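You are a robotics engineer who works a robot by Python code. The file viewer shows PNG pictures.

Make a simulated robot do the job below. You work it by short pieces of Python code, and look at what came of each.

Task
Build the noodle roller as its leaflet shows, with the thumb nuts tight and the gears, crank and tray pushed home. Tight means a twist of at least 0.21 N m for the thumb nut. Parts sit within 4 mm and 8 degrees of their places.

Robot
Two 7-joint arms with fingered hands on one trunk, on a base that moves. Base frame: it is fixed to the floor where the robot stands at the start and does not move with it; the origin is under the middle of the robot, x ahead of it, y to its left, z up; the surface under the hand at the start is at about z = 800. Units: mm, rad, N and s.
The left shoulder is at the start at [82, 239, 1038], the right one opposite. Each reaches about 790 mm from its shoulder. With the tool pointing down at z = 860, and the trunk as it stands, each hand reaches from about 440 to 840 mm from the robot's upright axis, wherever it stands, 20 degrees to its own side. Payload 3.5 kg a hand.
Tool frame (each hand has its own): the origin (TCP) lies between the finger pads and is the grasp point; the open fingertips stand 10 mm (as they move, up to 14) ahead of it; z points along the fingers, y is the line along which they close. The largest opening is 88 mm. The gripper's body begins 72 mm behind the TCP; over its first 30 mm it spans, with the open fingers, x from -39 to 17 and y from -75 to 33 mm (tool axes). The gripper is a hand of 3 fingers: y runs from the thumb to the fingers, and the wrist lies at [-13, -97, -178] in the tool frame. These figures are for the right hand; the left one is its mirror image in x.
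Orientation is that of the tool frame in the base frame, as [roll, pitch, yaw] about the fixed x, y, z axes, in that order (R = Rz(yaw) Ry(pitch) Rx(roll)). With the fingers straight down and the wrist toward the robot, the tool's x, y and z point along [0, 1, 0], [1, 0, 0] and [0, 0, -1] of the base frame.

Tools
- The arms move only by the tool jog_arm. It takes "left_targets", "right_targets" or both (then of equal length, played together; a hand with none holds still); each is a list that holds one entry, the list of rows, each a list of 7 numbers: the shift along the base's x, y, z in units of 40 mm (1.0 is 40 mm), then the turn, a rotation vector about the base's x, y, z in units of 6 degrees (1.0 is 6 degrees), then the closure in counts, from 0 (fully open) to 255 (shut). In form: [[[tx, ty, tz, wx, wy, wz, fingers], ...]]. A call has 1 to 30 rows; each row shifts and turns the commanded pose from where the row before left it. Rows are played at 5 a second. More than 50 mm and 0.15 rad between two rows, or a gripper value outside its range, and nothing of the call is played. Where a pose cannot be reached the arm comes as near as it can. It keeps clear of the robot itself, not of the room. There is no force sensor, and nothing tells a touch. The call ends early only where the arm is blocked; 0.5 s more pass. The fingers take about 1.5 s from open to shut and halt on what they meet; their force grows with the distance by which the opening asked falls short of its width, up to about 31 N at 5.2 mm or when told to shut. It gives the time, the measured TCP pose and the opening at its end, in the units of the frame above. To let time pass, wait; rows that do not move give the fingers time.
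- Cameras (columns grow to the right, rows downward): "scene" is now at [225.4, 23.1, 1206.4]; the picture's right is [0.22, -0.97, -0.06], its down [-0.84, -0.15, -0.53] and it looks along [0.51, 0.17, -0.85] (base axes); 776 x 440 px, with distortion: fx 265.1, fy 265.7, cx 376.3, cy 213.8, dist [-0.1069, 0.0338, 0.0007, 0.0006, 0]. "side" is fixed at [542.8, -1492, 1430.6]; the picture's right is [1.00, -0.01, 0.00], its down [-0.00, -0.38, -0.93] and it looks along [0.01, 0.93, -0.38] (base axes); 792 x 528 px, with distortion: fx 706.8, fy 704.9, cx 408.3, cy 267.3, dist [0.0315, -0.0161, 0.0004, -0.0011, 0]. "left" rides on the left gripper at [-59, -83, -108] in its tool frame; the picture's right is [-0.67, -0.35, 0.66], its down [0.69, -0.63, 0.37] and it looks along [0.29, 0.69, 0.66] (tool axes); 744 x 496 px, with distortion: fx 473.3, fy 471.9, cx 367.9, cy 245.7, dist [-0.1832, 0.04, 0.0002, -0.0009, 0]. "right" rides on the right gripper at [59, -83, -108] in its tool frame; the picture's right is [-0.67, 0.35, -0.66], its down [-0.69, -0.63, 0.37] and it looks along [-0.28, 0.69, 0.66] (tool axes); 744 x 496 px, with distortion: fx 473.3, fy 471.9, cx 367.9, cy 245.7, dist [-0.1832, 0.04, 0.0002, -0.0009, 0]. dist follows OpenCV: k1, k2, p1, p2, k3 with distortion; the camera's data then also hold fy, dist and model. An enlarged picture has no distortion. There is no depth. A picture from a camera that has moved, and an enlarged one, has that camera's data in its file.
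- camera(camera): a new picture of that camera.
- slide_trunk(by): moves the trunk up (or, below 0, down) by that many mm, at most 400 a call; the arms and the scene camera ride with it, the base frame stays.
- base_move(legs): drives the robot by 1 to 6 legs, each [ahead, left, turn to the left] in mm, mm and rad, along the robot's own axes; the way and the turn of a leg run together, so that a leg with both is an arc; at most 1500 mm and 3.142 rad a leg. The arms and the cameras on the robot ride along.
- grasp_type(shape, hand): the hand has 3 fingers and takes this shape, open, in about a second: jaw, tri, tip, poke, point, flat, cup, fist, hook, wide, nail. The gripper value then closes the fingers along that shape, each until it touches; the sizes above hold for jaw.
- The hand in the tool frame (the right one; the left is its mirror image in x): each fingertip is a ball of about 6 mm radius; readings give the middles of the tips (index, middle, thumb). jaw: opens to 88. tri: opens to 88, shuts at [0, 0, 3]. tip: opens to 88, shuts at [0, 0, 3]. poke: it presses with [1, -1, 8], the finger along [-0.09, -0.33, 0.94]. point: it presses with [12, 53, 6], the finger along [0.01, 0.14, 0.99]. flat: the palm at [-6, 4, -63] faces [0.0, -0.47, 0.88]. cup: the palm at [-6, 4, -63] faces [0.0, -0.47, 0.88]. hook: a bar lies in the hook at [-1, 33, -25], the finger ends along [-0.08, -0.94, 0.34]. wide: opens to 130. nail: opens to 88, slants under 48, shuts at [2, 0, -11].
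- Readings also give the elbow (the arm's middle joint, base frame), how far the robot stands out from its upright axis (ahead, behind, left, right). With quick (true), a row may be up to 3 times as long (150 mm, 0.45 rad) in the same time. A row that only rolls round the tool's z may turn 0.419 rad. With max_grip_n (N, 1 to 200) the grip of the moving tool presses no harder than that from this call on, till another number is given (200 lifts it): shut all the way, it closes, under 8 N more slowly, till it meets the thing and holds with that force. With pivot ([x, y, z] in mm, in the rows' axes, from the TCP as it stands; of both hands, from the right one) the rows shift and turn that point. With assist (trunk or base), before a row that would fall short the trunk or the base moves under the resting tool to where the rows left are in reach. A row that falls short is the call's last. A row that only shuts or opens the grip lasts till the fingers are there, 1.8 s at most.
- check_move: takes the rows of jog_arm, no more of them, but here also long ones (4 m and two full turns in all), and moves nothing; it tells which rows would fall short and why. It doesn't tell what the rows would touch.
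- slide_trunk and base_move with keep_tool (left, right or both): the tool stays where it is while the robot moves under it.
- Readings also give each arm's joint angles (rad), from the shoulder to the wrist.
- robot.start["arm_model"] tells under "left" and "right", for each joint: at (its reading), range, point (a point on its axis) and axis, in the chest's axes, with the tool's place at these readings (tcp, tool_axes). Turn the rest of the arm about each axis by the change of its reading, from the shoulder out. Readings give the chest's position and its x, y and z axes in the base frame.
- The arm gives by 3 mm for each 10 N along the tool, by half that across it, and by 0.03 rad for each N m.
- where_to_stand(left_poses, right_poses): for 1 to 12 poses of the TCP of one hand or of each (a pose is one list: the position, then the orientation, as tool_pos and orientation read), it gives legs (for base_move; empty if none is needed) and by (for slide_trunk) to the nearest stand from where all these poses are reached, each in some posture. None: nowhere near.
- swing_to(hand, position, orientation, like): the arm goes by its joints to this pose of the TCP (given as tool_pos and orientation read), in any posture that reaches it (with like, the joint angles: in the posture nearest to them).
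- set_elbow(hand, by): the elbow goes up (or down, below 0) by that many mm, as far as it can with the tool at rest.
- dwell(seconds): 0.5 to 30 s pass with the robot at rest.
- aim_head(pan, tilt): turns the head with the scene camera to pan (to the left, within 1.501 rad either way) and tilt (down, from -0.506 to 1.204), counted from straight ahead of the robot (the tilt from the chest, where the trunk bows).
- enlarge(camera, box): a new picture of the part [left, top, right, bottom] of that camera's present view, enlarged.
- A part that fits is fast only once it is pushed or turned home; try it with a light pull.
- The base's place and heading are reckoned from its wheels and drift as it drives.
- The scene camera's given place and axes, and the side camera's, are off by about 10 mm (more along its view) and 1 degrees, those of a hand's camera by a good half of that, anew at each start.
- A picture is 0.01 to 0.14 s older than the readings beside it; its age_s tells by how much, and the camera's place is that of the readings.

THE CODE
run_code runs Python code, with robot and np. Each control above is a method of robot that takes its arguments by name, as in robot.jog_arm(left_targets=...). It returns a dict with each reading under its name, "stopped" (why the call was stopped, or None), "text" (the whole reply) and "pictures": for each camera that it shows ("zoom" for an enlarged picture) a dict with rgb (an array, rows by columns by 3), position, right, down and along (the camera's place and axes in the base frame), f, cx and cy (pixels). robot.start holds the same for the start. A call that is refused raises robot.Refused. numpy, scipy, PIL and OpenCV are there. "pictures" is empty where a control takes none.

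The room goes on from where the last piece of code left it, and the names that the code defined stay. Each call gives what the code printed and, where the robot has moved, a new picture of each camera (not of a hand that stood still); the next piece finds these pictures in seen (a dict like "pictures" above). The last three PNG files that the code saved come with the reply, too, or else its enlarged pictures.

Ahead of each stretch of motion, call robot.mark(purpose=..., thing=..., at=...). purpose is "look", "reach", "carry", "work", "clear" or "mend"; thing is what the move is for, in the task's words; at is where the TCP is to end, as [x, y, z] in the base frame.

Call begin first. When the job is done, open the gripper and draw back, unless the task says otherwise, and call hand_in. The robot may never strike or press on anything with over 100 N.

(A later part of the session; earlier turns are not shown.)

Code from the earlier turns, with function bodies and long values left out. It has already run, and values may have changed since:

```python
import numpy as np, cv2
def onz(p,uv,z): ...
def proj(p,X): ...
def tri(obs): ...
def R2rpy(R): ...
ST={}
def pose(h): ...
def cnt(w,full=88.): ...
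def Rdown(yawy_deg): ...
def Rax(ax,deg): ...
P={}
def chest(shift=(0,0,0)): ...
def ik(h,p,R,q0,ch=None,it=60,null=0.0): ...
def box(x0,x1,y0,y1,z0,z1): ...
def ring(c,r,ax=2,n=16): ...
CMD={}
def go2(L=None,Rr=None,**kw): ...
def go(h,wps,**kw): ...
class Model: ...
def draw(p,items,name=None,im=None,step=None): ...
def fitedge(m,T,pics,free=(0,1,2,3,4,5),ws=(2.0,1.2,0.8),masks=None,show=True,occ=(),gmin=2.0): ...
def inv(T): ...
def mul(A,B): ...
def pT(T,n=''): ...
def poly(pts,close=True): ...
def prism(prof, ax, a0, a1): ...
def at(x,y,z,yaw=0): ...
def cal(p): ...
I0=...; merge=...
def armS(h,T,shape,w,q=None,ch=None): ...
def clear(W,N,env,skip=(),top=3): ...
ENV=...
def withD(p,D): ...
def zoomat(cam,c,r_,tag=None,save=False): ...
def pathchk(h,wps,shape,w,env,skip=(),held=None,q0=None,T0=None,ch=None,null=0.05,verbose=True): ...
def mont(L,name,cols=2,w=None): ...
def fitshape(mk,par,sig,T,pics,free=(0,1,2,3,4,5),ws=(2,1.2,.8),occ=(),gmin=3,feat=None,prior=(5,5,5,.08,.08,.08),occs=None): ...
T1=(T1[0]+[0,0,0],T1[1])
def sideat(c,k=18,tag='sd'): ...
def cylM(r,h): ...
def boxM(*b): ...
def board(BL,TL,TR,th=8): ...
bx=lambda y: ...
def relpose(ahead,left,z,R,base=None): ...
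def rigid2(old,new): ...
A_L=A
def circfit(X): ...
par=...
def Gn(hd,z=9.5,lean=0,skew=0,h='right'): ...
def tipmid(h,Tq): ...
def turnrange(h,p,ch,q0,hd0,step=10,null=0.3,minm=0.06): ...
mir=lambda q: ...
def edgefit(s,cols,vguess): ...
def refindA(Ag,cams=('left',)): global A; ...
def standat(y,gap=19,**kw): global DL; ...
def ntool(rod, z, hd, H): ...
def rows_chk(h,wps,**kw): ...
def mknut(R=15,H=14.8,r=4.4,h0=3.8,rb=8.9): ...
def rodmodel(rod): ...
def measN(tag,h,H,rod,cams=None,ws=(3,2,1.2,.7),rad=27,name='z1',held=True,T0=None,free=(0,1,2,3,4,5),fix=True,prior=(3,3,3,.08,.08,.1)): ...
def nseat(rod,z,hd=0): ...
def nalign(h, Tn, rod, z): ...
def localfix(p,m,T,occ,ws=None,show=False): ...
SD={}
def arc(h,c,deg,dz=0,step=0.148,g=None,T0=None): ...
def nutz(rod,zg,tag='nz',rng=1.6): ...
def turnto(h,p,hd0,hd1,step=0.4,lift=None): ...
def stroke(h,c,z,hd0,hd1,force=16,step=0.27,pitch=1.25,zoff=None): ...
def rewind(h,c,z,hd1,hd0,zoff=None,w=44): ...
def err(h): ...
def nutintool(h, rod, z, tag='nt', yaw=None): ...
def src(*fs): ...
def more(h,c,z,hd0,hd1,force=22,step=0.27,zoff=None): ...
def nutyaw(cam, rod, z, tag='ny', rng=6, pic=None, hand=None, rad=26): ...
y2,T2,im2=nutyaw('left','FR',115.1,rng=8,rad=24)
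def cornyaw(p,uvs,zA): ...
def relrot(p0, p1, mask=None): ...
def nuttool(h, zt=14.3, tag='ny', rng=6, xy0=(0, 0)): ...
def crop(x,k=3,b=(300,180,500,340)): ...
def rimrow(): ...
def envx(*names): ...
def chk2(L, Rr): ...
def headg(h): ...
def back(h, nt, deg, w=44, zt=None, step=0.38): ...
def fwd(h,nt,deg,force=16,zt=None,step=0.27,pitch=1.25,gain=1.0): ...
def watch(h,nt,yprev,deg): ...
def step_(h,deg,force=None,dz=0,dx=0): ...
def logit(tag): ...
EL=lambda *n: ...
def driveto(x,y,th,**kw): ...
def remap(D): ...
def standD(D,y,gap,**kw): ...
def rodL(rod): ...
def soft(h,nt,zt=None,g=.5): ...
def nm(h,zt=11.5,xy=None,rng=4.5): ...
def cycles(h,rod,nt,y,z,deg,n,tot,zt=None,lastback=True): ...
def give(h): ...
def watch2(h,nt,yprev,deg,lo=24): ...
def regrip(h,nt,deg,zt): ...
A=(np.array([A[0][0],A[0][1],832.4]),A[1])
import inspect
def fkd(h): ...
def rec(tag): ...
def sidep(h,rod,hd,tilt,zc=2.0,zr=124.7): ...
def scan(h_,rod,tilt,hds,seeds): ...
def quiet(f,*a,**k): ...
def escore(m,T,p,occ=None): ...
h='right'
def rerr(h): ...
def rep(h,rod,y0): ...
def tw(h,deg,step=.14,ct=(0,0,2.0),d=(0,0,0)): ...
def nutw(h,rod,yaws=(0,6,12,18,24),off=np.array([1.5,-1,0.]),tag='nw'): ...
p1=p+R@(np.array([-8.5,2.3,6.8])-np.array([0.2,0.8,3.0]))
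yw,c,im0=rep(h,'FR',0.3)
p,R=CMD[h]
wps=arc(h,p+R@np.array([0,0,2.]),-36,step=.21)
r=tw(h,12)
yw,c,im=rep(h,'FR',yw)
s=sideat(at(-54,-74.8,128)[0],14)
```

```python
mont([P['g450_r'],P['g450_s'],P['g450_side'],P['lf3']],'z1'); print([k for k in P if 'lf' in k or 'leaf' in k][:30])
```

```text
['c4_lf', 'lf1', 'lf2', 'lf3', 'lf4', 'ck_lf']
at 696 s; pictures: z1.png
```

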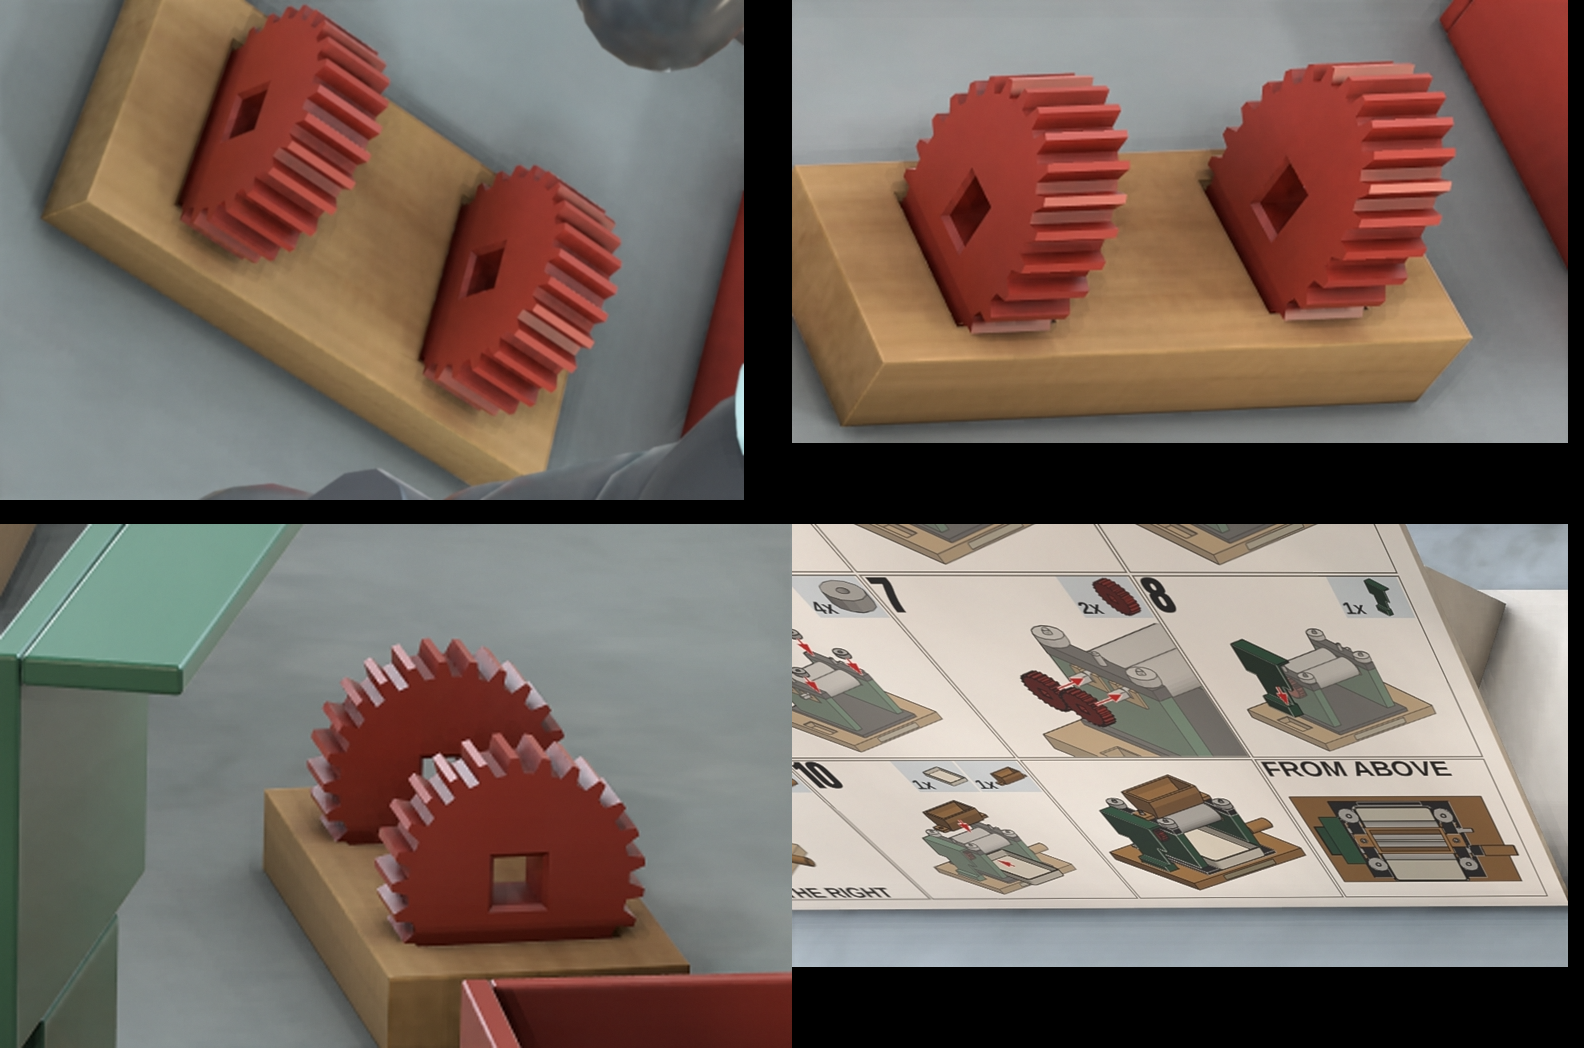

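```python
print(ENV['gears'][1][0], np.degrees(R2rpy(ENV['gears'][1][1])))
Dn=mul(A,inv(A_L)); g1=mul(Dn,(np.array([697,537,830.]),np.eye(3)))[0]; g2=mul(Dn,(np.array([708,474,830.]),np.eye(3)))[0]; print(g1,g2)
gm=(g1+g2)/2
a=cal(zoomat('scene',gm,55,'gs')); b=cal(zoomat('right',gm,55,'gr')); s=withD(sideat(g2,11,'gsd'),mul(A,SD['rel'])); l=cal(zoomat('left',gm,55,'gl'))
mont([a,b,s,l],'z1')
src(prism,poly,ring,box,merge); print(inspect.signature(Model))
```

```text
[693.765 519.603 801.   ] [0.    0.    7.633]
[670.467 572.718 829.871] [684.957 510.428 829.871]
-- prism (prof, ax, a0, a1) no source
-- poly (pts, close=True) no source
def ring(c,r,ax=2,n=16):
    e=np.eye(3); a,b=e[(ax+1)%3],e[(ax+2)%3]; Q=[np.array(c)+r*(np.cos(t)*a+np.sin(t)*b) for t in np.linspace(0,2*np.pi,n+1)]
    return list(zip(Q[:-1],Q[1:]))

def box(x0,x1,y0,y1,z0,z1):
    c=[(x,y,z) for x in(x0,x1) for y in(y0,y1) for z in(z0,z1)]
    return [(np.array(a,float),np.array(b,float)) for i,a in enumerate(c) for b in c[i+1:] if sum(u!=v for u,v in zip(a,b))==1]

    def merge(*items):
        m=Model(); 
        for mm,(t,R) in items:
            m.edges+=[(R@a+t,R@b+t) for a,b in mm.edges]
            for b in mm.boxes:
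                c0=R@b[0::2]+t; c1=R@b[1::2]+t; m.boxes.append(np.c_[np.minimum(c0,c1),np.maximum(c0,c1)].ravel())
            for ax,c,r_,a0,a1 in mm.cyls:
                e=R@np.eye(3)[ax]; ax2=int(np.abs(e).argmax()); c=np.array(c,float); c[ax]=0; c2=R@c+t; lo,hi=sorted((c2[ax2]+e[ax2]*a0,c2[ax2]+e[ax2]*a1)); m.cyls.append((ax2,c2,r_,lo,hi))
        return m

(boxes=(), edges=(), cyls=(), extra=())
at 696 s; pictures: z1.png
```

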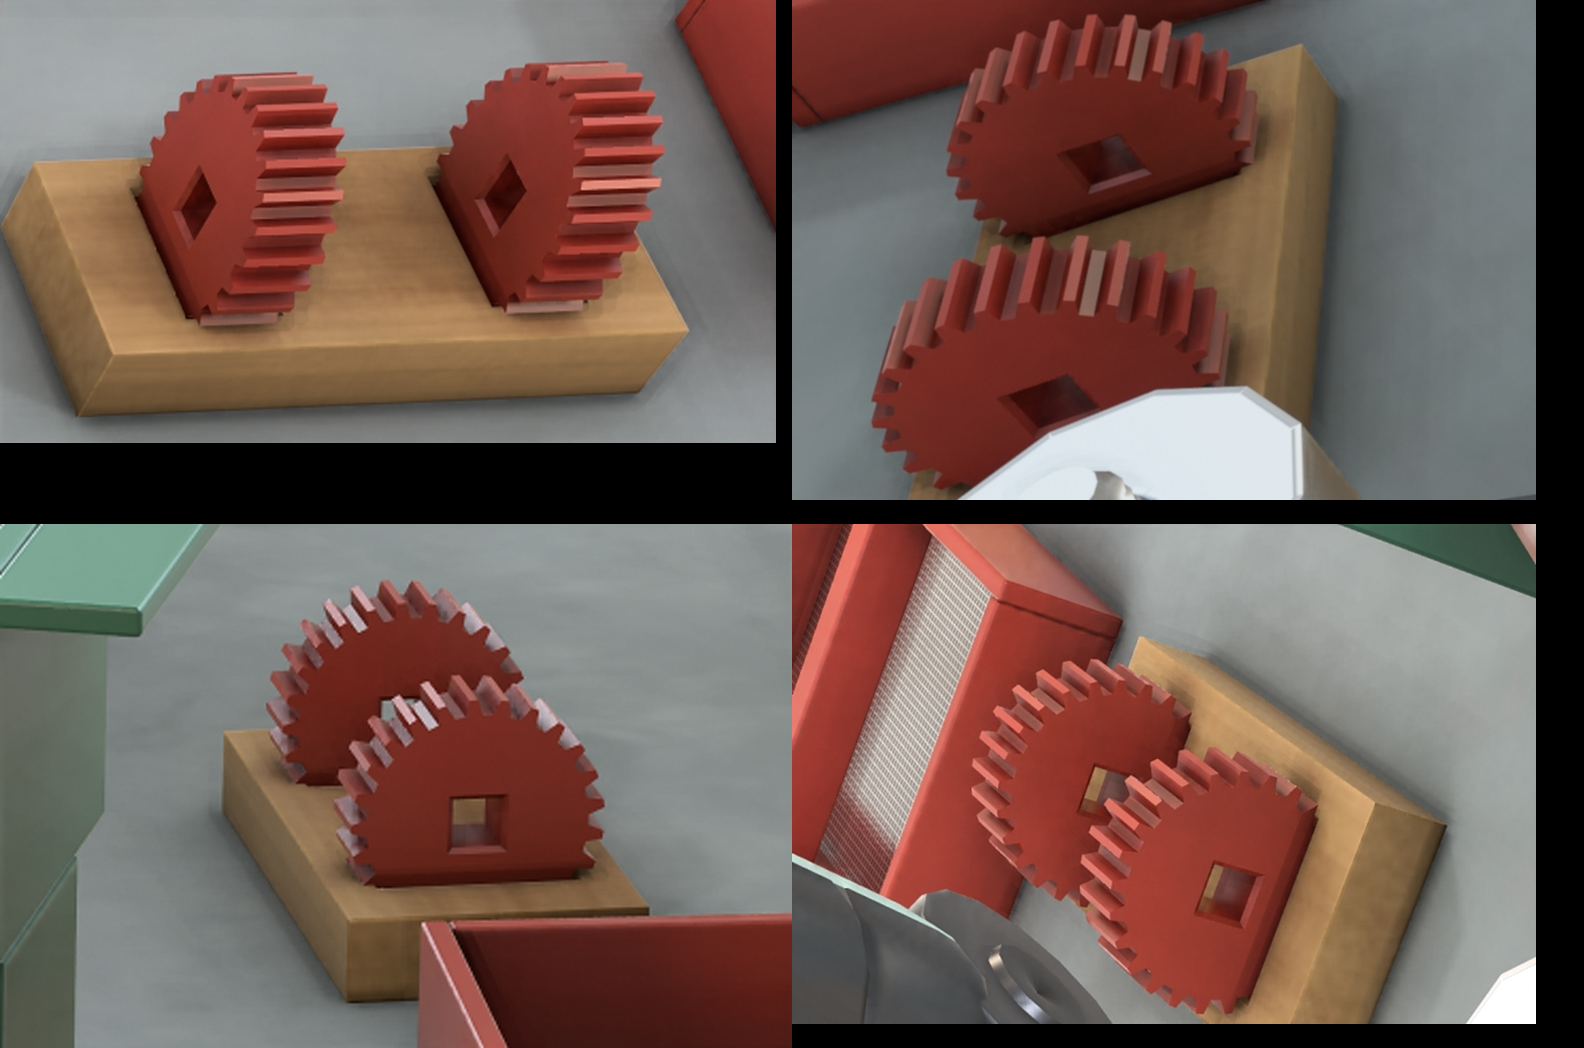

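```python
G1=tri([(a,(195.7,207.5)),(l,(438.5,371))]); G2=tri([(a,(501.2,196)),(b,(312.7,164.5))]); print(G1,G2)
s2=withD(sideat(g2+[0,-7,5],9,'gsd2'),mul(A,SD['rel'])); l2=cal(zoomat('left',g1,30,'gl2'))
mont([s2,l2],'z1')
```

```text
(array([682.951, 575.634, 825.32 ]), [0.0, 0.0]) (array([695.304, 513.518, 826.12 ]), [0.3, 0.3])
at 696 s; pictures: z1.png
```

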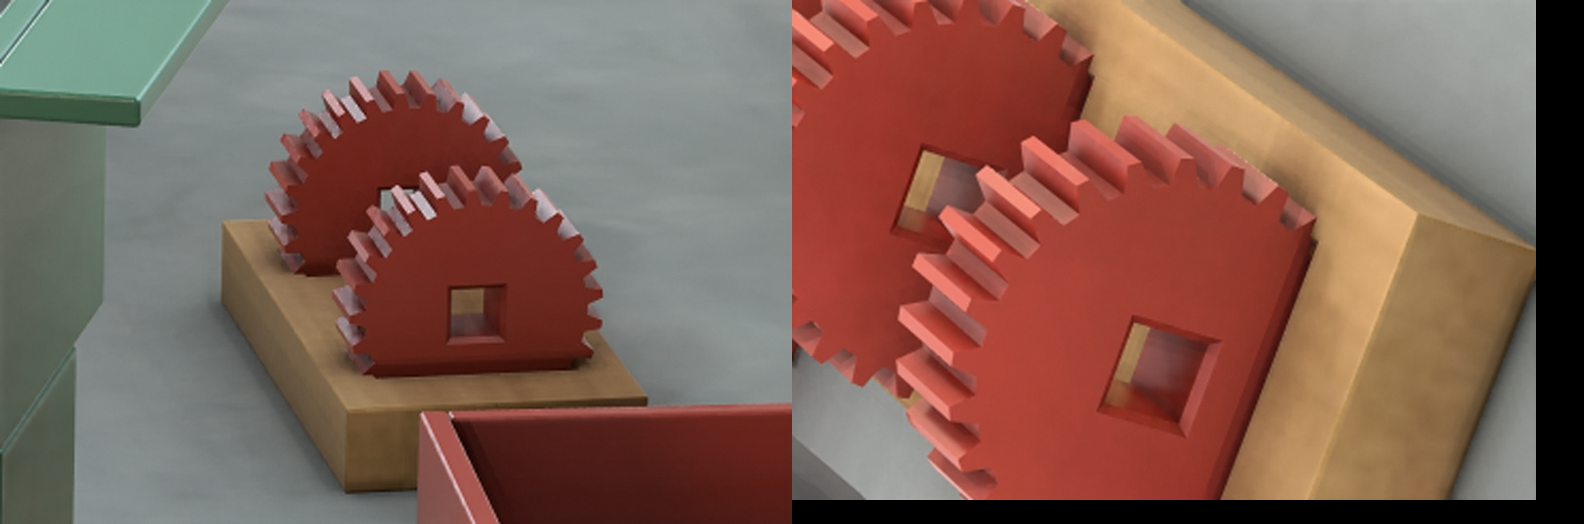

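```python
G1=np.array(G1[0]); G2=np.array(G2[0]); ax=(G1-G2); ax[2]=0; ax/=np.linalg.norm(ax); gyaw=np.degrees(np.arctan2(-ax[0],ax[1])); print(gyaw,np.linalg.norm(G1-G2))
from PIL import Image as PI, ImageDraw
def rect(p,c,ex,ey,half=30,k=10):
    u=(np.arange(2*half*k)-half*k+.5)/k; U,V=np.meshgrid(u,-u); X=c+U.reshape(-1,1)*ex+V.reshape(-1,1)*ey; uv=proj(p,X).astype(np.float32).reshape(2*half*k,2*half*k,2)
    return PI.fromarray(cv2.remap(p['rgb'],uv[...,0],uv[...,1],cv2.INTER_LINEAR))
def rayplane(p,uv,c,n):
    x0=onz(p,uv,p['position'][2]-100); d=np.ravel(x0)-p['position']; return p['position']+d*((c-p['position'])@n)/(d@n)
ex=np.cross(ax,[0,0,1.]); ez=np.array([0,0,1.])
cs=rayplane(s2,(477,313.5),G2-ax*15,ax); print(cs)
ims=[rect(s2,cs,ex,ez),rect(l,G1,ex,ez),rect(b,G2,ex,ez)]
for im in ims:
    d=ImageDraw.Draw(im)
    for r_ in (21,24.5): d.ellipse([300-r_*10,300-r_*10,300+r_*10,300+r_*10],outline=(0,255,0))
    for t in range(0,360,15): d.line([300+180*np.cos(np.radians(t)),300-180*np.sin(np.radians(t)),300+200*np.cos(np.radians(t)),300-200*np.sin(np.radians(t))],fill=(255,255,0))
    d.rectangle([255,255,345,345],outline=(0,255,255))
mont(ims,'z1',cols=3)
```

```text
11.24748082874551 63.33816291560118
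[698.664 498.892 827.213]
at 696 s; pictures: z1.png
```

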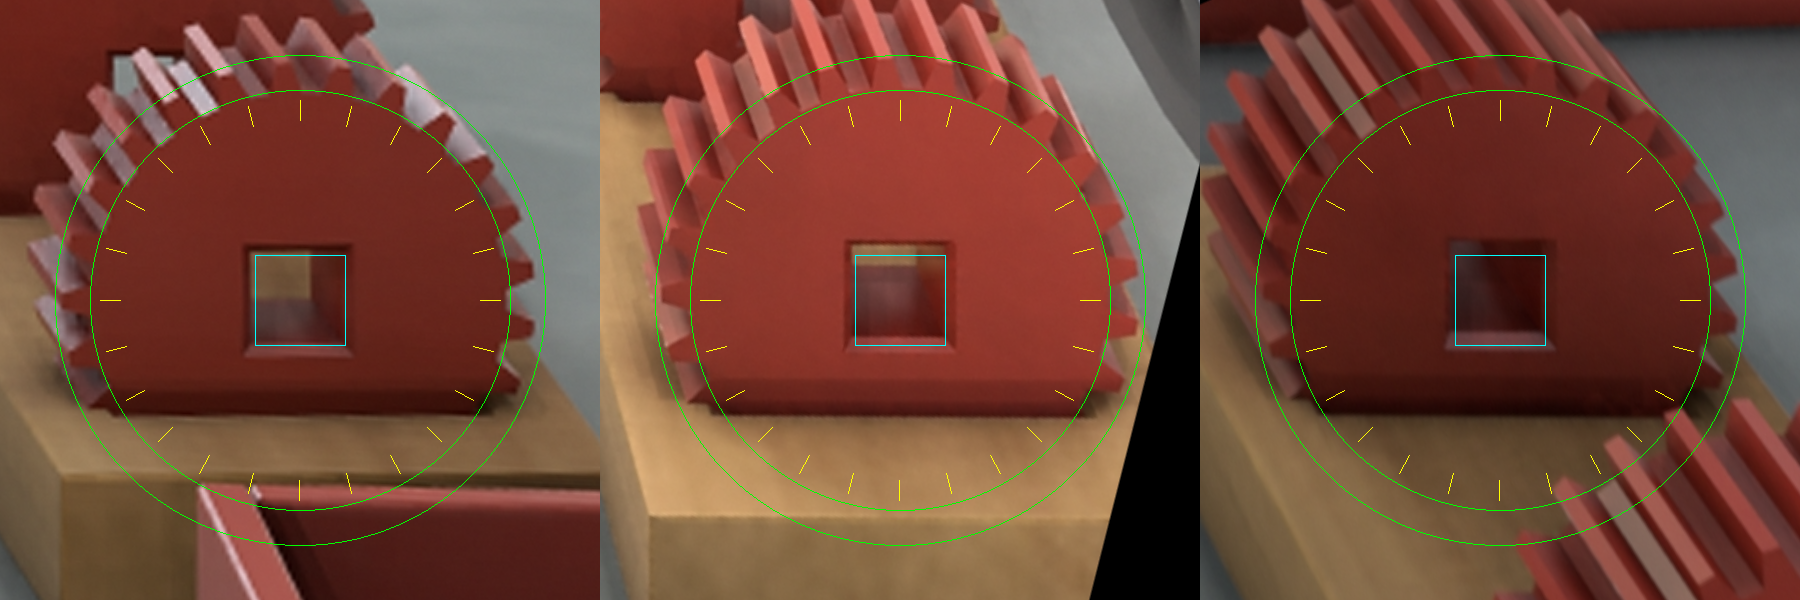

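```python
def mkG(z):
    t,Rt,Rr,ho=z; pr=[]
    for k in range(25):
        a_=np.pi+k*2*np.pi/25
        for r_,w in ((Rr,-1.6),(Rt,-.72),(Rt,.72),(Rr,1.6)): an=a_+w/r_; pr.append((r_*np.cos(an),r_*np.sin(an)))
    E=[]
    for s in (-1,1):
        E+=poly([np.array([x,s*t/2,z_]) for x,z_ in pr]); E+=poly([np.array([a_*ho,s*t/2,b_*ho]) for a_,b_ in ((1,1),(-1,1),(-1,-1),(1,-1))])
    E+=[(np.array([x,-t/2,z_]),np.array([x,t/2,z_])) for i,(x,z_) in enumerate(pr) if i%4 in(1,2)]
    return Model([],E,[(1,(0,0,0),Rr+.9,-t/2+.02,t/2-.02)])
def mkG(z,_f=mkG):
    m=_f(z); m.cyls=[(1,np.zeros(3),z[2]-.05,-z[0]/2+.02,z[0]/2-.02)]; return m
Rg=Rax([0,0,1],gyaw); TG=[(G1-ax*7.5,Rg),(G2-ax*7.5,Rg)]
standM=Model([np.array([-32,32,-100,30,-30,-11.3])]); 
T1,par=fitshape(mkG,[15,23.9,20.9,5.4],[1,.4,.4,.3],TG[0],[a,l2],free=(0,1,2,4,5),ws=(1.2,.7,.4),occ=[(standM,TG[0])]); print(par); pT(T1,'g1')
MG=mkG(par)
T2=fitedge(MG,TG[1],[a,b],free=(0,1,2,4,5),ws=(1.2,.7,.4),occ=[(standM,TG[0]),(MG,T1)]); pT(T2,'g2')
mont([draw(a,[(MG,T1),(MG,T2)]),draw(l2,[(MG,T1)]),draw(b,[(MG,T2)]),draw(s2,[(MG,T2)])],'z1')
```

```text
Traceback (most recent call last):
  File "code330", line 15, in <module>
    T1,par=fitshape(mkG,[15,23.9,20.9,5.4],[1,.4,.4,.3],TG[0],[a,l2],free=(0,1,2,4,5),ws=(1.2,.7,.4),occ=[(standM,TG[0])]); print(par); pT(T1,'g1')
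           ~~~~~~~~^^^^^^^^^^^^^^^^^^^^^^^^^^^^^^^^^^^^^^^^^^^^^^^^^^^^^^^^^^^^^^^^^^^^^^^^^^^^^^^^^^^^^^^^^^^^^^^^^^^^^^^
  File "code136", line 12, in fitshape
    t,R=T; OB=[]; m=mk(*par)
                    ~~^^^^^^
TypeError: mkG() takes from 1 to 2 positional arguments but 4 were given
at 696 s; pictures: none, as the robot has not moved
```

```python
def mkG(t,Rt,Rr,ho):
    pr=[]
    for k in range(25):
        a_=np.pi+k*2*np.pi/25
        for r_,w in ((Rr,-1.6),(Rt,-.72),(Rt,.72),(Rr,1.6)): an=a_+w/r_; pr.append((r_*np.cos(an),r_*np.sin(an)))
    E=[]
    for s in (-1,1):
        E+=poly([np.array([x,s*t/2,z_]) for x,z_ in pr]); E+=poly([np.array([a_*ho,s*t/2,b_*ho]) for a_,b_ in ((1,1),(-1,1),(-1,-1),(1,-1))])
    E+=[(np.array([x,-t/2,z_]),np.array([x,t/2,z_])) for i,(x,z_) in enumerate(pr) if i%4 in(1,2)]
    m=Model([],E,[]); m.cyls=[(1,np.zeros(3),Rr-.05,-t/2+.02,t/2-.02)]; return m
T1,par=fitshape(mkG,[15,23.9,20.9,5.4],[1,.4,.4,.3],TG[0],[a,l2],free=(0,1,2,4,5),ws=(1.2,.7,.4),occ=[(standM,TG[0])]); print(par); pT(T1,'g1')
MG=mkG(*par)
T2=fitedge(MG,TG[1],[a,b],free=(0,1,2,4,5),ws=(1.2,.7,.4),occ=[(standM,TG[0]),(MG,T1)]); pT(T2,'g2')
mont([draw(a,[(MG,T1),(MG,T2)]),draw(l2,[(MG,T1)]),draw(b,[(MG,T2)]),draw(s2,[(MG,T2)])],'z1')
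```

```text
shape: [15.95 23.84 21.15  5.53] ['gs n520 in0.81', 'gl2 n878 in0.80']
[15.945 23.837 21.15   5.531]
g1 [684.4 568.4 825.6] rpy deg [ 0.   0.1 11.9]
  edges: ['gs n494 in0.82', 'gr n454 in0.61']
g2 [698.2 505.4 825.1] rpy deg [ 0.   0.  11.8]
at 696 s; pictures: z1.png
```

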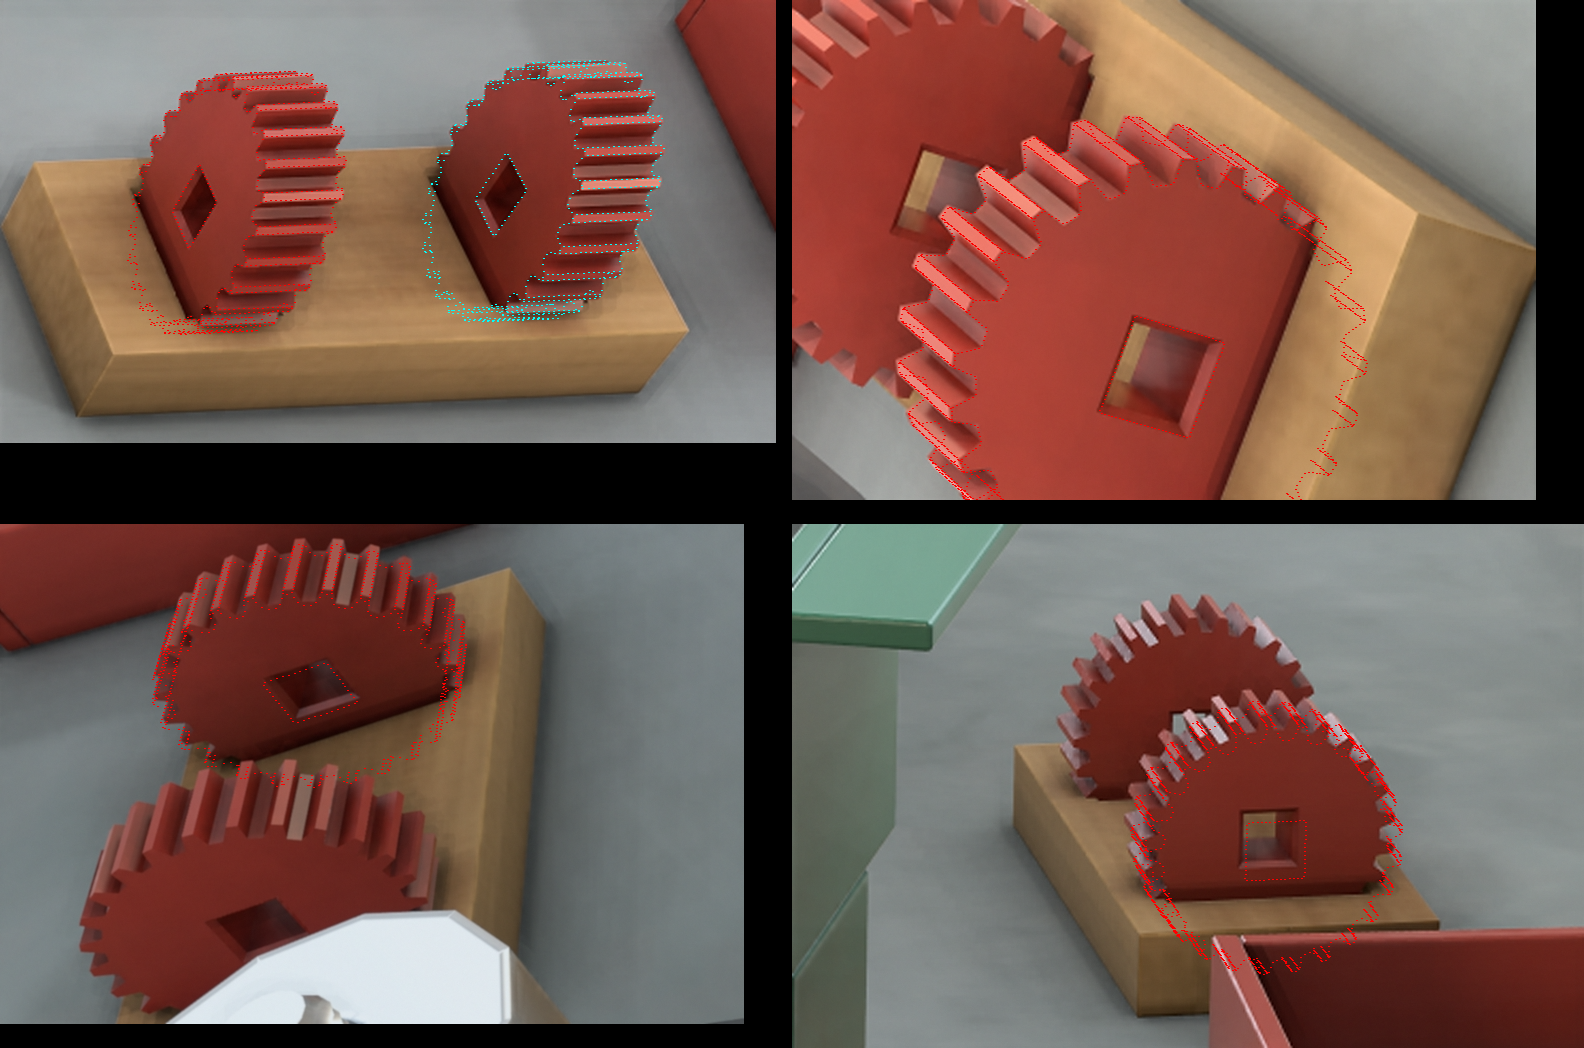

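```python
TG=[T1,T2]
def gseat(which,y=97.5,roll=0): return mul(at(23.1 if which=='B' else -22.3,y,91.8),(np.zeros(3),Rax([0,1,0],roll)))
def ggrip(lean,dy=0,zc=2.0,h='right'):
    R=Rax([1,0,0],-lean)@Rdown(0); return (np.array([0,dy,0.])-R@np.array([0,0,zc]),R)
Dn=mul(A,inv(A_L)); print({k:ENV[k][1][0].round() for k in ('gears','guard','drawer','wall','sill')})
stand=Model([np.array([-30,30,-90,28,-24.5,-11.3])]); ENV['gears']=(merge((stand,I0),(Model([],[],[(1,np.zeros(3),23.9,-8,8)]),I0),(Model([],[],[(1,np.zeros(3),23.9,-8,8)]),mul(inv(T1),T2))),T1)
def scanT(h_,T,tag,seeds,env=None,shape='tip',w=56,ch=None,drop=()):
    out=[]; ch=ch or chest()
    for q0 in seeds:
        q,e,m,el=ik(h_,T[0],T[1],np.array(q0),ch,it=60,null=.1)
        if e>1: out.append('X'); continue
        W,N=armS(h_,T,shape,w,q,ch); keep=np.array([n not in drop for n in N]); c=clear(W[keep],N[keep],env or ENV,(),3)
        out.append('m%.2f %s el %s %s'%(m,q.round(1),el.round(),' '.join('%s:%s:%.0f'%(b,d,a) for a,b,d in c)))
    print(tag,' | '.join(out))
qn=ST['right_joint angles']; seeds=[[2.4,.8,-2.05,1.7,-2.0,1.5,-1.6]]
for lean in (0,15,25,35,45):
    print('lean',lean)
    scanT('right',mul(T1,ggrip(lean)),'  g1',seeds); scanT('right',mul(T2,ggrip(lean,3)),'  g2',seeds)
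    scanT('right',mul(gseat('B',97.5,-10),ggrip(lean)),'  B ',seeds,w=48); scanT('right',mul(gseat('F',108,9),ggrip(lean,3)),'  F ',seeds,w=48)
```

```text
{'gears': array([694., 520., 801.]), 'guard': array([616., 284., 800.]), 'drawer': array([ 579., -571.,  800.]), 'wall': array([761., 857.,   0.]), 'sill': array([761., 857.,   0.])}
lean 0
  g1 m0.24 [ 1.8  1.1 -1.8  1.2 -1.8  0.7 -2.8] el [ 347.  423. 1105.] gears:middle:1 table:itip:18 cradle:ttip:67
  g2 X
  B  m0.61 [ 2.3  0.4 -2.   1.5 -2.2  1.4 -1.6] el [ 340.  661. 1211.] asm:middle:-7 table:ttip:112 posts:upper:122
  F  m0.68 [ 2.3  0.4 -1.8  1.4 -1.9  1.5 -1.9] el [ 348.  656. 1197.] asm:middle:9 table:itip:112 posts:upper:117
lean 15
  g1 m0.48 [ 1.9  1.  -2.   1.3 -2.1  0.8 -2.5] el [ 358.  452. 1126.] gears:middle:2 table:itip:18 asm:cam:64
  g2 m0.28 [ 1.9  1.1 -2.   1.2 -1.9  0.7 -2.7] el [ 349.  430. 1117.] gears:middle:2 table:itip:17 cradle:ttip:76
  B  m0.56 [ 2.4  0.2 -2.   1.3 -2.1  1.6 -1.9] el [ 323.  710. 1199.] asm:middle:1 table:ttip:112 posts:upper:123
  F  m0.64 [ 2.3  0.2 -1.9  1.1 -1.9  1.7 -2.2] el [ 328.  709. 1190.] asm:itip:17 table:itip:112 posts:upper:120
lean 25
  g1 m0.48 [ 2.   1.  -2.1  1.3 -2.3  0.9 -2.4] el [ 365.  474. 1132.] gears:middle:2 table:itip:18 asm:cam:47
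  g2 m0.43 [ 1.9  1.  -2.1  1.3 -2.2  0.8 -2.6] el [ 356.  447. 1124.] gears:middle:2 table:itip:17 cradle:cam:62
  B  m0.50 [ 2.4  0.1 -2.1  1.1 -2.1  1.7 -2.2] el [ 310.  743. 1182.] asm:ttip:3 table:ttip:112 posts:upper:122
  F  m0.49 [ 2.3  0.1 -2.   0.9 -1.9  1.8 -2.5] el [ 311.  745. 1175.] asm:itip:17 table:itip:112 posts:upper:120
lean 35
  g1 m0.39 [ 2.   0.9 -2.2  1.3 -2.4  1.  -2.4] el [ 372.  500. 1135.] gears:middle:1 table:itip:18 asm:cam:34
  g2 m0.41 [ 1.9  1.  -2.2  1.3 -2.4  0.9 -2.5] el [ 364.  468. 1127.] gears:middle:2 table:itip:17 cradle:cam:47
  B  m0.36 [ 2.3 -0.  -2.1  0.9 -2.1  1.9 -2.4] el [ 296.  773. 1153.] asm:ttip:3 table:ttip:112 posts:upper:119
  F  m0.25 [ 2.3 -0.1 -2.1  0.7 -1.9  2.  -2.8] el [ 292.  780. 1146.] asm:itip:17 table:itip:112 posts:upper:118
lean 45
  g1 m0.29 [ 2.   0.8 -2.3  1.3 -2.5  1.2 -2.4] el [ 378.  530. 1134.] gears:middle:3 asm:wrist:12 table:itip:18
  g2 m0.31 [ 2.   0.9 -2.3  1.3 -2.5  1.1 -2.4] el [ 372.  492. 1127.] gears:ttip:3 table:itip:17 cradle:cam:34
  B  m0.19 [ 2.2 -0.2 -2.2  0.6 -2.2  2.  -2.7] el [ 280.  801. 1105.] asm:ttip:4 posts:upper:111 table:ttip:112
  F  X
at 696 s; pictures: none, as the robot has not moved
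```

```python
for rod in ('FL','BL'):
    for hd in (-50,-70,-90,-110):
        scanT('right',sidep('right',rod,hd,50),'R %s %d'%(rod,hd),[qn],w=40,drop=('ttip','itip'))
ql=ST['left_joint angles']; print(ql)
for rod in ('FL','BL'):
    for hd in (120,95,70,45,20,-5,-30,-55):
        scanT('left',sidep('left',rod,hd,50),'L %s %d'%(rod,hd),[ql],w=40,drop=('ttip','itip'))
```

```text
R FL -50 m0.39 [ 2.5  0.4 -2.   2.  -2.5  1.6 -0.1] el [ 303.  669. 1262.] asm:index:10 posts:upper:140 table:index:156
R FL -70 m0.40 [ 2.6  0.2 -2.   1.8 -2.2  1.8 -0.1] el [ 287.  717. 1249.] asm:index:10 posts:upper:140 table:index:156
R FL -90 m0.42 [ 2.6  0.1 -2.   1.5 -2.1  2.1 -0.2] el [ 273.  757. 1224.] asm:index:10 posts:upper:138 table:index:156
R FL -110 m0.30 [ 2.5 -0.1 -2.2  1.1 -2.   2.3 -0.4] el [ 260.  793. 1186.] asm:index:10 posts:upper:134 table:index:156
R BL -50 m0.35 [ 2.4  0.5 -2.1  1.7 -2.5  1.4 -0.3] el [ 337.  636. 1229.] asm:thumb:10 posts:upper:128 table:index:156
R BL -70 m0.49 [ 2.4  0.3 -2.1  1.5 -2.3  1.7 -0.3] el [ 321.  695. 1218.] asm:index:10 posts:upper:129 table:index:156
R BL -90 m0.44 [ 2.4  0.1 -2.1  1.1 -2.2  2.  -0.5] el [ 308.  745. 1184.] asm:index:10 posts:upper:124 spindle:upper:149
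R BL -110 m0.18 [ 2.2 -0.2 -2.3  0.4 -2.3  2.4 -1. ] el [ 284.  799. 1089.] asm:index:10 spindle:upper:105 posts:upper:105
[1.644, 0.908, -0.731, 1.251, 2.423, -1.815, -0.496]
L FL 120 m0.23 [ 2.5  0.2 -2.   1.5  2.6 -2.3 -1.7] el [ 276.  954. 1223.] asm:index:10 spindle:wrist:126 posts:wrist:150
L FL 95 m0.57 [ 2.4  0.5 -1.9  1.9  2.2 -2.2 -1.8] el [ 285. 1019. 1227.] asm:index:10 spindle:wrist:125 table:index:156
L FL 70 m0.07 [ 0.8 -0.3 -0.4  2.2 -0.1 -2.3  2.3] el [161. 920. 812.] table:upper:-41 tray:forearm:-22 asm:index:10
L FL 45 m0.20 [ 0.8  0.1 -0.3  2.3  0.7 -2.4  2.3] el [ 198. 1031.  808.] table:upper:-32 tray:forearm:10 asm:index:10
L FL 20 m0.23 [ 1.1  0.9 -0.6  2.3  1.1 -1.5  2.3] el [ 215. 1243.  948.] asm:index:10 table:index:156 tray:thumb:158
L FL -5 m0.44 [ 1.4  1.2 -1.   2.1  1.5 -0.7  1.6] el [ 201. 1280. 1046.] asm:index:9 table:index:156 tray:thumb:161
L FL -30 m0.66 [ 1.2  0.9 -0.7  1.7  2.2 -1.2  0.8] el [ 230. 1242.  980.] asm:index:9 table:index:156 tray:thumb:168
L FL -55 m0.33 [ 1.3  0.6 -0.5  1.3  2.5 -1.9  0.7] el [ 276. 1168.  957.] asm:middle:2 table:index:156 tray:upper:176
L BL 120 m0.40 [ 2.2  0.1 -1.9  0.9  2.4 -2.5 -2. ] el [ 304.  937. 1140.] asm:middle:4 table:index:156 sill:cam:186
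L BL 95 m0.60 [ 2.1  0.4 -1.7  1.5  1.9 -2.3 -2.2] el [ 315. 1023. 1156.] asm:index:10 table:index:156 spindle:wrist:165
L BL 70 m0.19 [ 1.1 -0.2 -0.2  1.8  0.  -2.1  2.4] el [227. 946. 852.] tray:upper:-31 table:upper:-5 asm:index:10
L BL 45 m0.62 [ 1.1  0.2 -0.4  1.9  0.7 -2.   2.3] el [ 252. 1072.  863.] asm:index:10 table:upper:27 tray:forearm:55
L BL 20 m0.68 [ 1.3  0.8 -0.8  1.8  1.1 -1.2  2.1] el [ 258. 1209.  980.] asm:thumb:8 table:index:156 sill:index:168
L BL -5 m0.94 [ 1.5  0.9 -1.   1.6  1.8 -0.8  1.2] el [ 260. 1221. 1026.] asm:index:10 sill:index:155 table:index:156
L BL -30 m0.69 [ 1.4  0.6 -0.5  1.1  2.2 -1.5  0.7] el [ 293. 1146.  975.] asm:index:10 sill:palm:135 wall:palm:152
L BL -55 X
at 696 s; pictures: none, as the robot has not moved
```

```python
print(pose('left')[0],np.degrees(R2rpy(pose('left')[1])).round())
def camof(h,T): 
    c=np.array([-59 if h=='left' else 59,-83,-108.]); al=np.array([.29 if h=='left' else -.28,.69,.66]); return T[0]+T[1]@c,T[1]@al
tg=at(0,109,91.8)[0]; print(tg)
for hd,lean,pp in ((-92,35,(580,1090,935)),(-80,35,(600,1090,935)),(-70,30,(590,1080,930)),(-60,30,(600,1090,930)),(-92,25,(570,1080,930)),(-75,20,(590,1080,900))):
    R=Rax([0,0,1],hd+90)@Rax([1,0,0],-lean)@Rdown(-90); T=(np.array(pp,float),R); c_,al=camof('left',T); d=tg-c_; dt=T[0]-c_
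    print(hd,lean,'cam',c_.round(),'off-axis %.0f'%np.degrees(np.arccos(al@d/np.linalg.norm(d)/np.linalg.norm(al))),'from tcp %.0f'%np.degrees(np.arccos(dt@d/np.linalg.norm(d)/np.linalg.norm(dt))),'dir in A',(A[1].T@d/np.linalg.norm(d)).round(2)); scanT('left',T,'   ',[ql],shape='jaw',w=42)
```

```text
[ 544.9 1003.7 1026.5] [-180.  -15.   -2.]
[512.629 923.98  924.2  ]
-92 35 cam [ 526. 1222.  976.] off-axis 17 from tcp 25 dir in A [ 0.05 -0.98 -0.17]
    X
-80 35 cam [ 519. 1208.  976.] off-axis 28 from tcp 35 dir in A [ 0.07 -0.98 -0.18]
    X
-70 30 cam [ 492. 1178.  982.] off-axis 32 from tcp 39 dir in A [ 0.17 -0.96 -0.22]
    m0.63 [ 1.3  0.6  0.   0.8  2.2 -1.9 -0.6] el [ 273. 1179.  965.] table:ttip:115 wall:ring:142 asm:itip:146
-60 30 cam [ 486. 1170.  982.] off-axis 40 from tcp 47 dir in A [ 0.2  -0.95 -0.23]
    m0.72 [ 1.2  0.7 -0.1  1.   2.1 -1.6 -0.6] el [ 254. 1198.  950.] table:ttip:118 wall:middle:133 asm:itip:155
-92 25 cam [ 515. 1203.  993.] off-axis 16 from tcp 26 dir in A [ 0.08 -0.97 -0.24]
    X
-75 20 cam [ 503. 1176.  973.] off-axis 32 from tcp 42 dir in A [ 0.13 -0.97 -0.19]
    m0.62 [ 1.4  0.6 -0.1  0.7  2.2 -2.  -0.7] el [ 287. 1166.  987.] table:ttip:92 asm:itip:120 wall:ring:131
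at 696 s; pictures: none, as the robot has not moved
```

```python
def pix(h,T,X):
    s=1 if h=='left' else -1; c_,al=camof(h,T); r_=T[1]@np.array([-.67,-.35*s,.66*s]); d_=T[1]@np.array([.69*s,-.63,.37]); v=np.atleast_2d(X)-c_; x,y_=v@r_/(v@al),v@d_/(v@al); k=1-.183*(x*x+y_*y_)+.04*(x*x+y_*y_)**2
    return np.c_[368+473*x*k,246+472*y_*k].round()
for hd,lean,pp in ((-75,28,(575,1075,925)),(-80,25,(565,1070,925)),(-80,20,(560,1070,915))):
    TL=(np.array(pp,float),Rax([0,0,1],hd+90)@Rax([1,0,0],-lean)@Rdown(-90)); print(camof('left',TL)[0].round(),pix('left',TL,[at(23,109,92)[0],at(-22,109,92)[0],at(0,128,-8)[0],TL[0]]).tolist()); scanT('left',TL,'  ',[ql],shape='jaw',w=42)
TL=(np.array([565,1070,925.]),Rax([0,0,1],10)@Rax([1,0,0],-25)@Rdown(-90))
wl=[dict(p=[552,1050,1000],v=35),dict(p=TL[0],R=TL[1],v=35)]
pathchk('left',wl,'jaw',42,ENV)
h='right'; p,R=CMD[h]; e0=np.array([-3.5,3.2,-4.2]); Tg=sidep(h,'FL',-58,50)
wr=[dict(g=cnt(48),gnow=True),dict(p=p+[0,0,30]-R[:,2]*6,v=20),dict(p=Tg[0]-e0+[-6,0,30],R=Tg[1],v=35,w=.14),dict(p=Tg[0]-e0+[0,0,10],v=12)]
pathchk(h,wr,'tip',48,ENV); chk2(wl,wr)
```

```text
[ 486. 1179.  981.] [[470.0, 103.0], [535.0, 45.0], [621.0, 218.0], [377.0, 337.0]]
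   m0.56 [ 1.3  0.6 -0.   0.8  2.3 -2.  -0.6] el [ 272. 1180.  965.] table:ttip:110 asm:itip:137 wall:ring:148
[ 486. 1179.  988.] [[430.0, 124.0], [492.0, 67.0], [580.0, 230.0], [377.0, 337.0]]
   m0.49 [ 1.3  0.6 -0.1  0.8  2.4 -2.1 -0.5] el [ 276. 1178.  974.] table:ttip:111 asm:itip:132 wall:wrist:148
[ 482. 1173.  988.] [[395.0, 104.0], [457.0, 45.0], [547.0, 209.0], [377.0, 337.0]]
   m0.50 [ 1.3  0.7 -0.2  0.9  2.4 -2.1 -0.5] el [ 271. 1186.  973.] table:ttip:104 asm:itip:122 wall:wrist:153
  wp 0 [ 552. 1050. 1000.] (93.3, 'asm', 'mtip')  m 0.44 e 0 [ 1.56  0.93 -0.68  1.16  2.43 -1.87 -0.61] [ 267. 1215. 1062.]
  wp 1 [ 565. 1070.  925.] (110.6, 'table', 'ttip')  m 0.26 e 0 [ 1.36  0.79 -0.46  0.81  2.61 -1.88 -0.7 ] [ 268. 1203.  996.]
  wp 0 [441. 742. 963.] (5.1, 'asm', 'ttip')  m 0.39 e 0 [ 2.42  0.4  -2.02  1.66 -2.15  2.48 -0.12] [ 328.  666. 1227.]
  wp 1 [438. 744. 997.] (14.0, 'asm', 'ttip')  m 0.39 e 0 [ 2.53  0.41 -2.05  1.66 -2.07  2.46 -0.18] [ 308.  668. 1255.]
  wp 2 [452. 891. 993.] (22.7, 'asm', 'ttip')  m 0.36 e 0 [ 2.59  0.42 -1.93  1.94 -2.37  1.78 -0.22] [ 293.  669. 1272.]
  wp 3 [458. 891. 973.] (7.6, 'asm', 'ttip')  m 0.42 e 0 [ 2.55  0.39 -1.96  1.93 -2.4   1.76 -0.18] [ 301.  676. 1260.]
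every row is in reach
left fingertips at the last pose, as now bent (base frame): [[564.0, 1045.0, 932.0], [578.0, 1047.0, 934.0], [560.0, 1094.0, 910.0]]
right fingertips at the last pose, as now bent (base frame): [[466.0, 883.0, 967.0], [420.0, 874.0, 995.0], [448.0, 907.0, 965.0]]
at 696 s; pictures: scene, side
```

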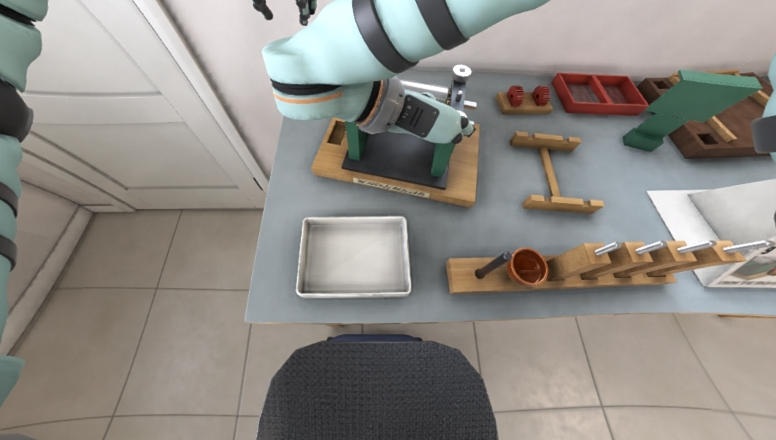

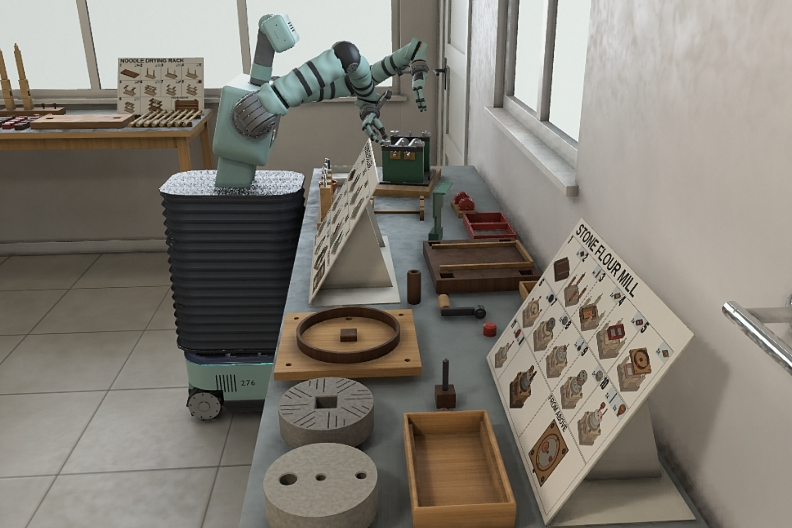

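```python
robot.mark(purpose='reach',thing='thumb nut',at=[float(v) for v in Tg[0]])
wr[0]['n']=3
r=go2(L=wl,Rr=wr,max_grip_n=16,quiet=True); print(r['stopped'],ST['left_joint angles'])
yw,c,im=rep(h,'FL',12.8); s=sideat(at(-54,74.8,128)[0],14); mont([im,s],'z1')
```

```text
None [1.342, 0.831, -0.494, 0.871, 2.642, -1.845, -0.698]
  nut FL yaw 12.8 score 38.9 rim centre in tool [-8.   1.7  6.3] off [ 1.   0.8 -0.4]
   nut moved 0.0 idx [ 0.6 30.2  3.1] thumb [  0.  -30.2   3.5] rerr [-0.39  0.02 -0.57] q7 -0.51 e tool [-2.  -4.6  4.4]
at 700 s; pictures: scene, right, left, side, z1.png
```

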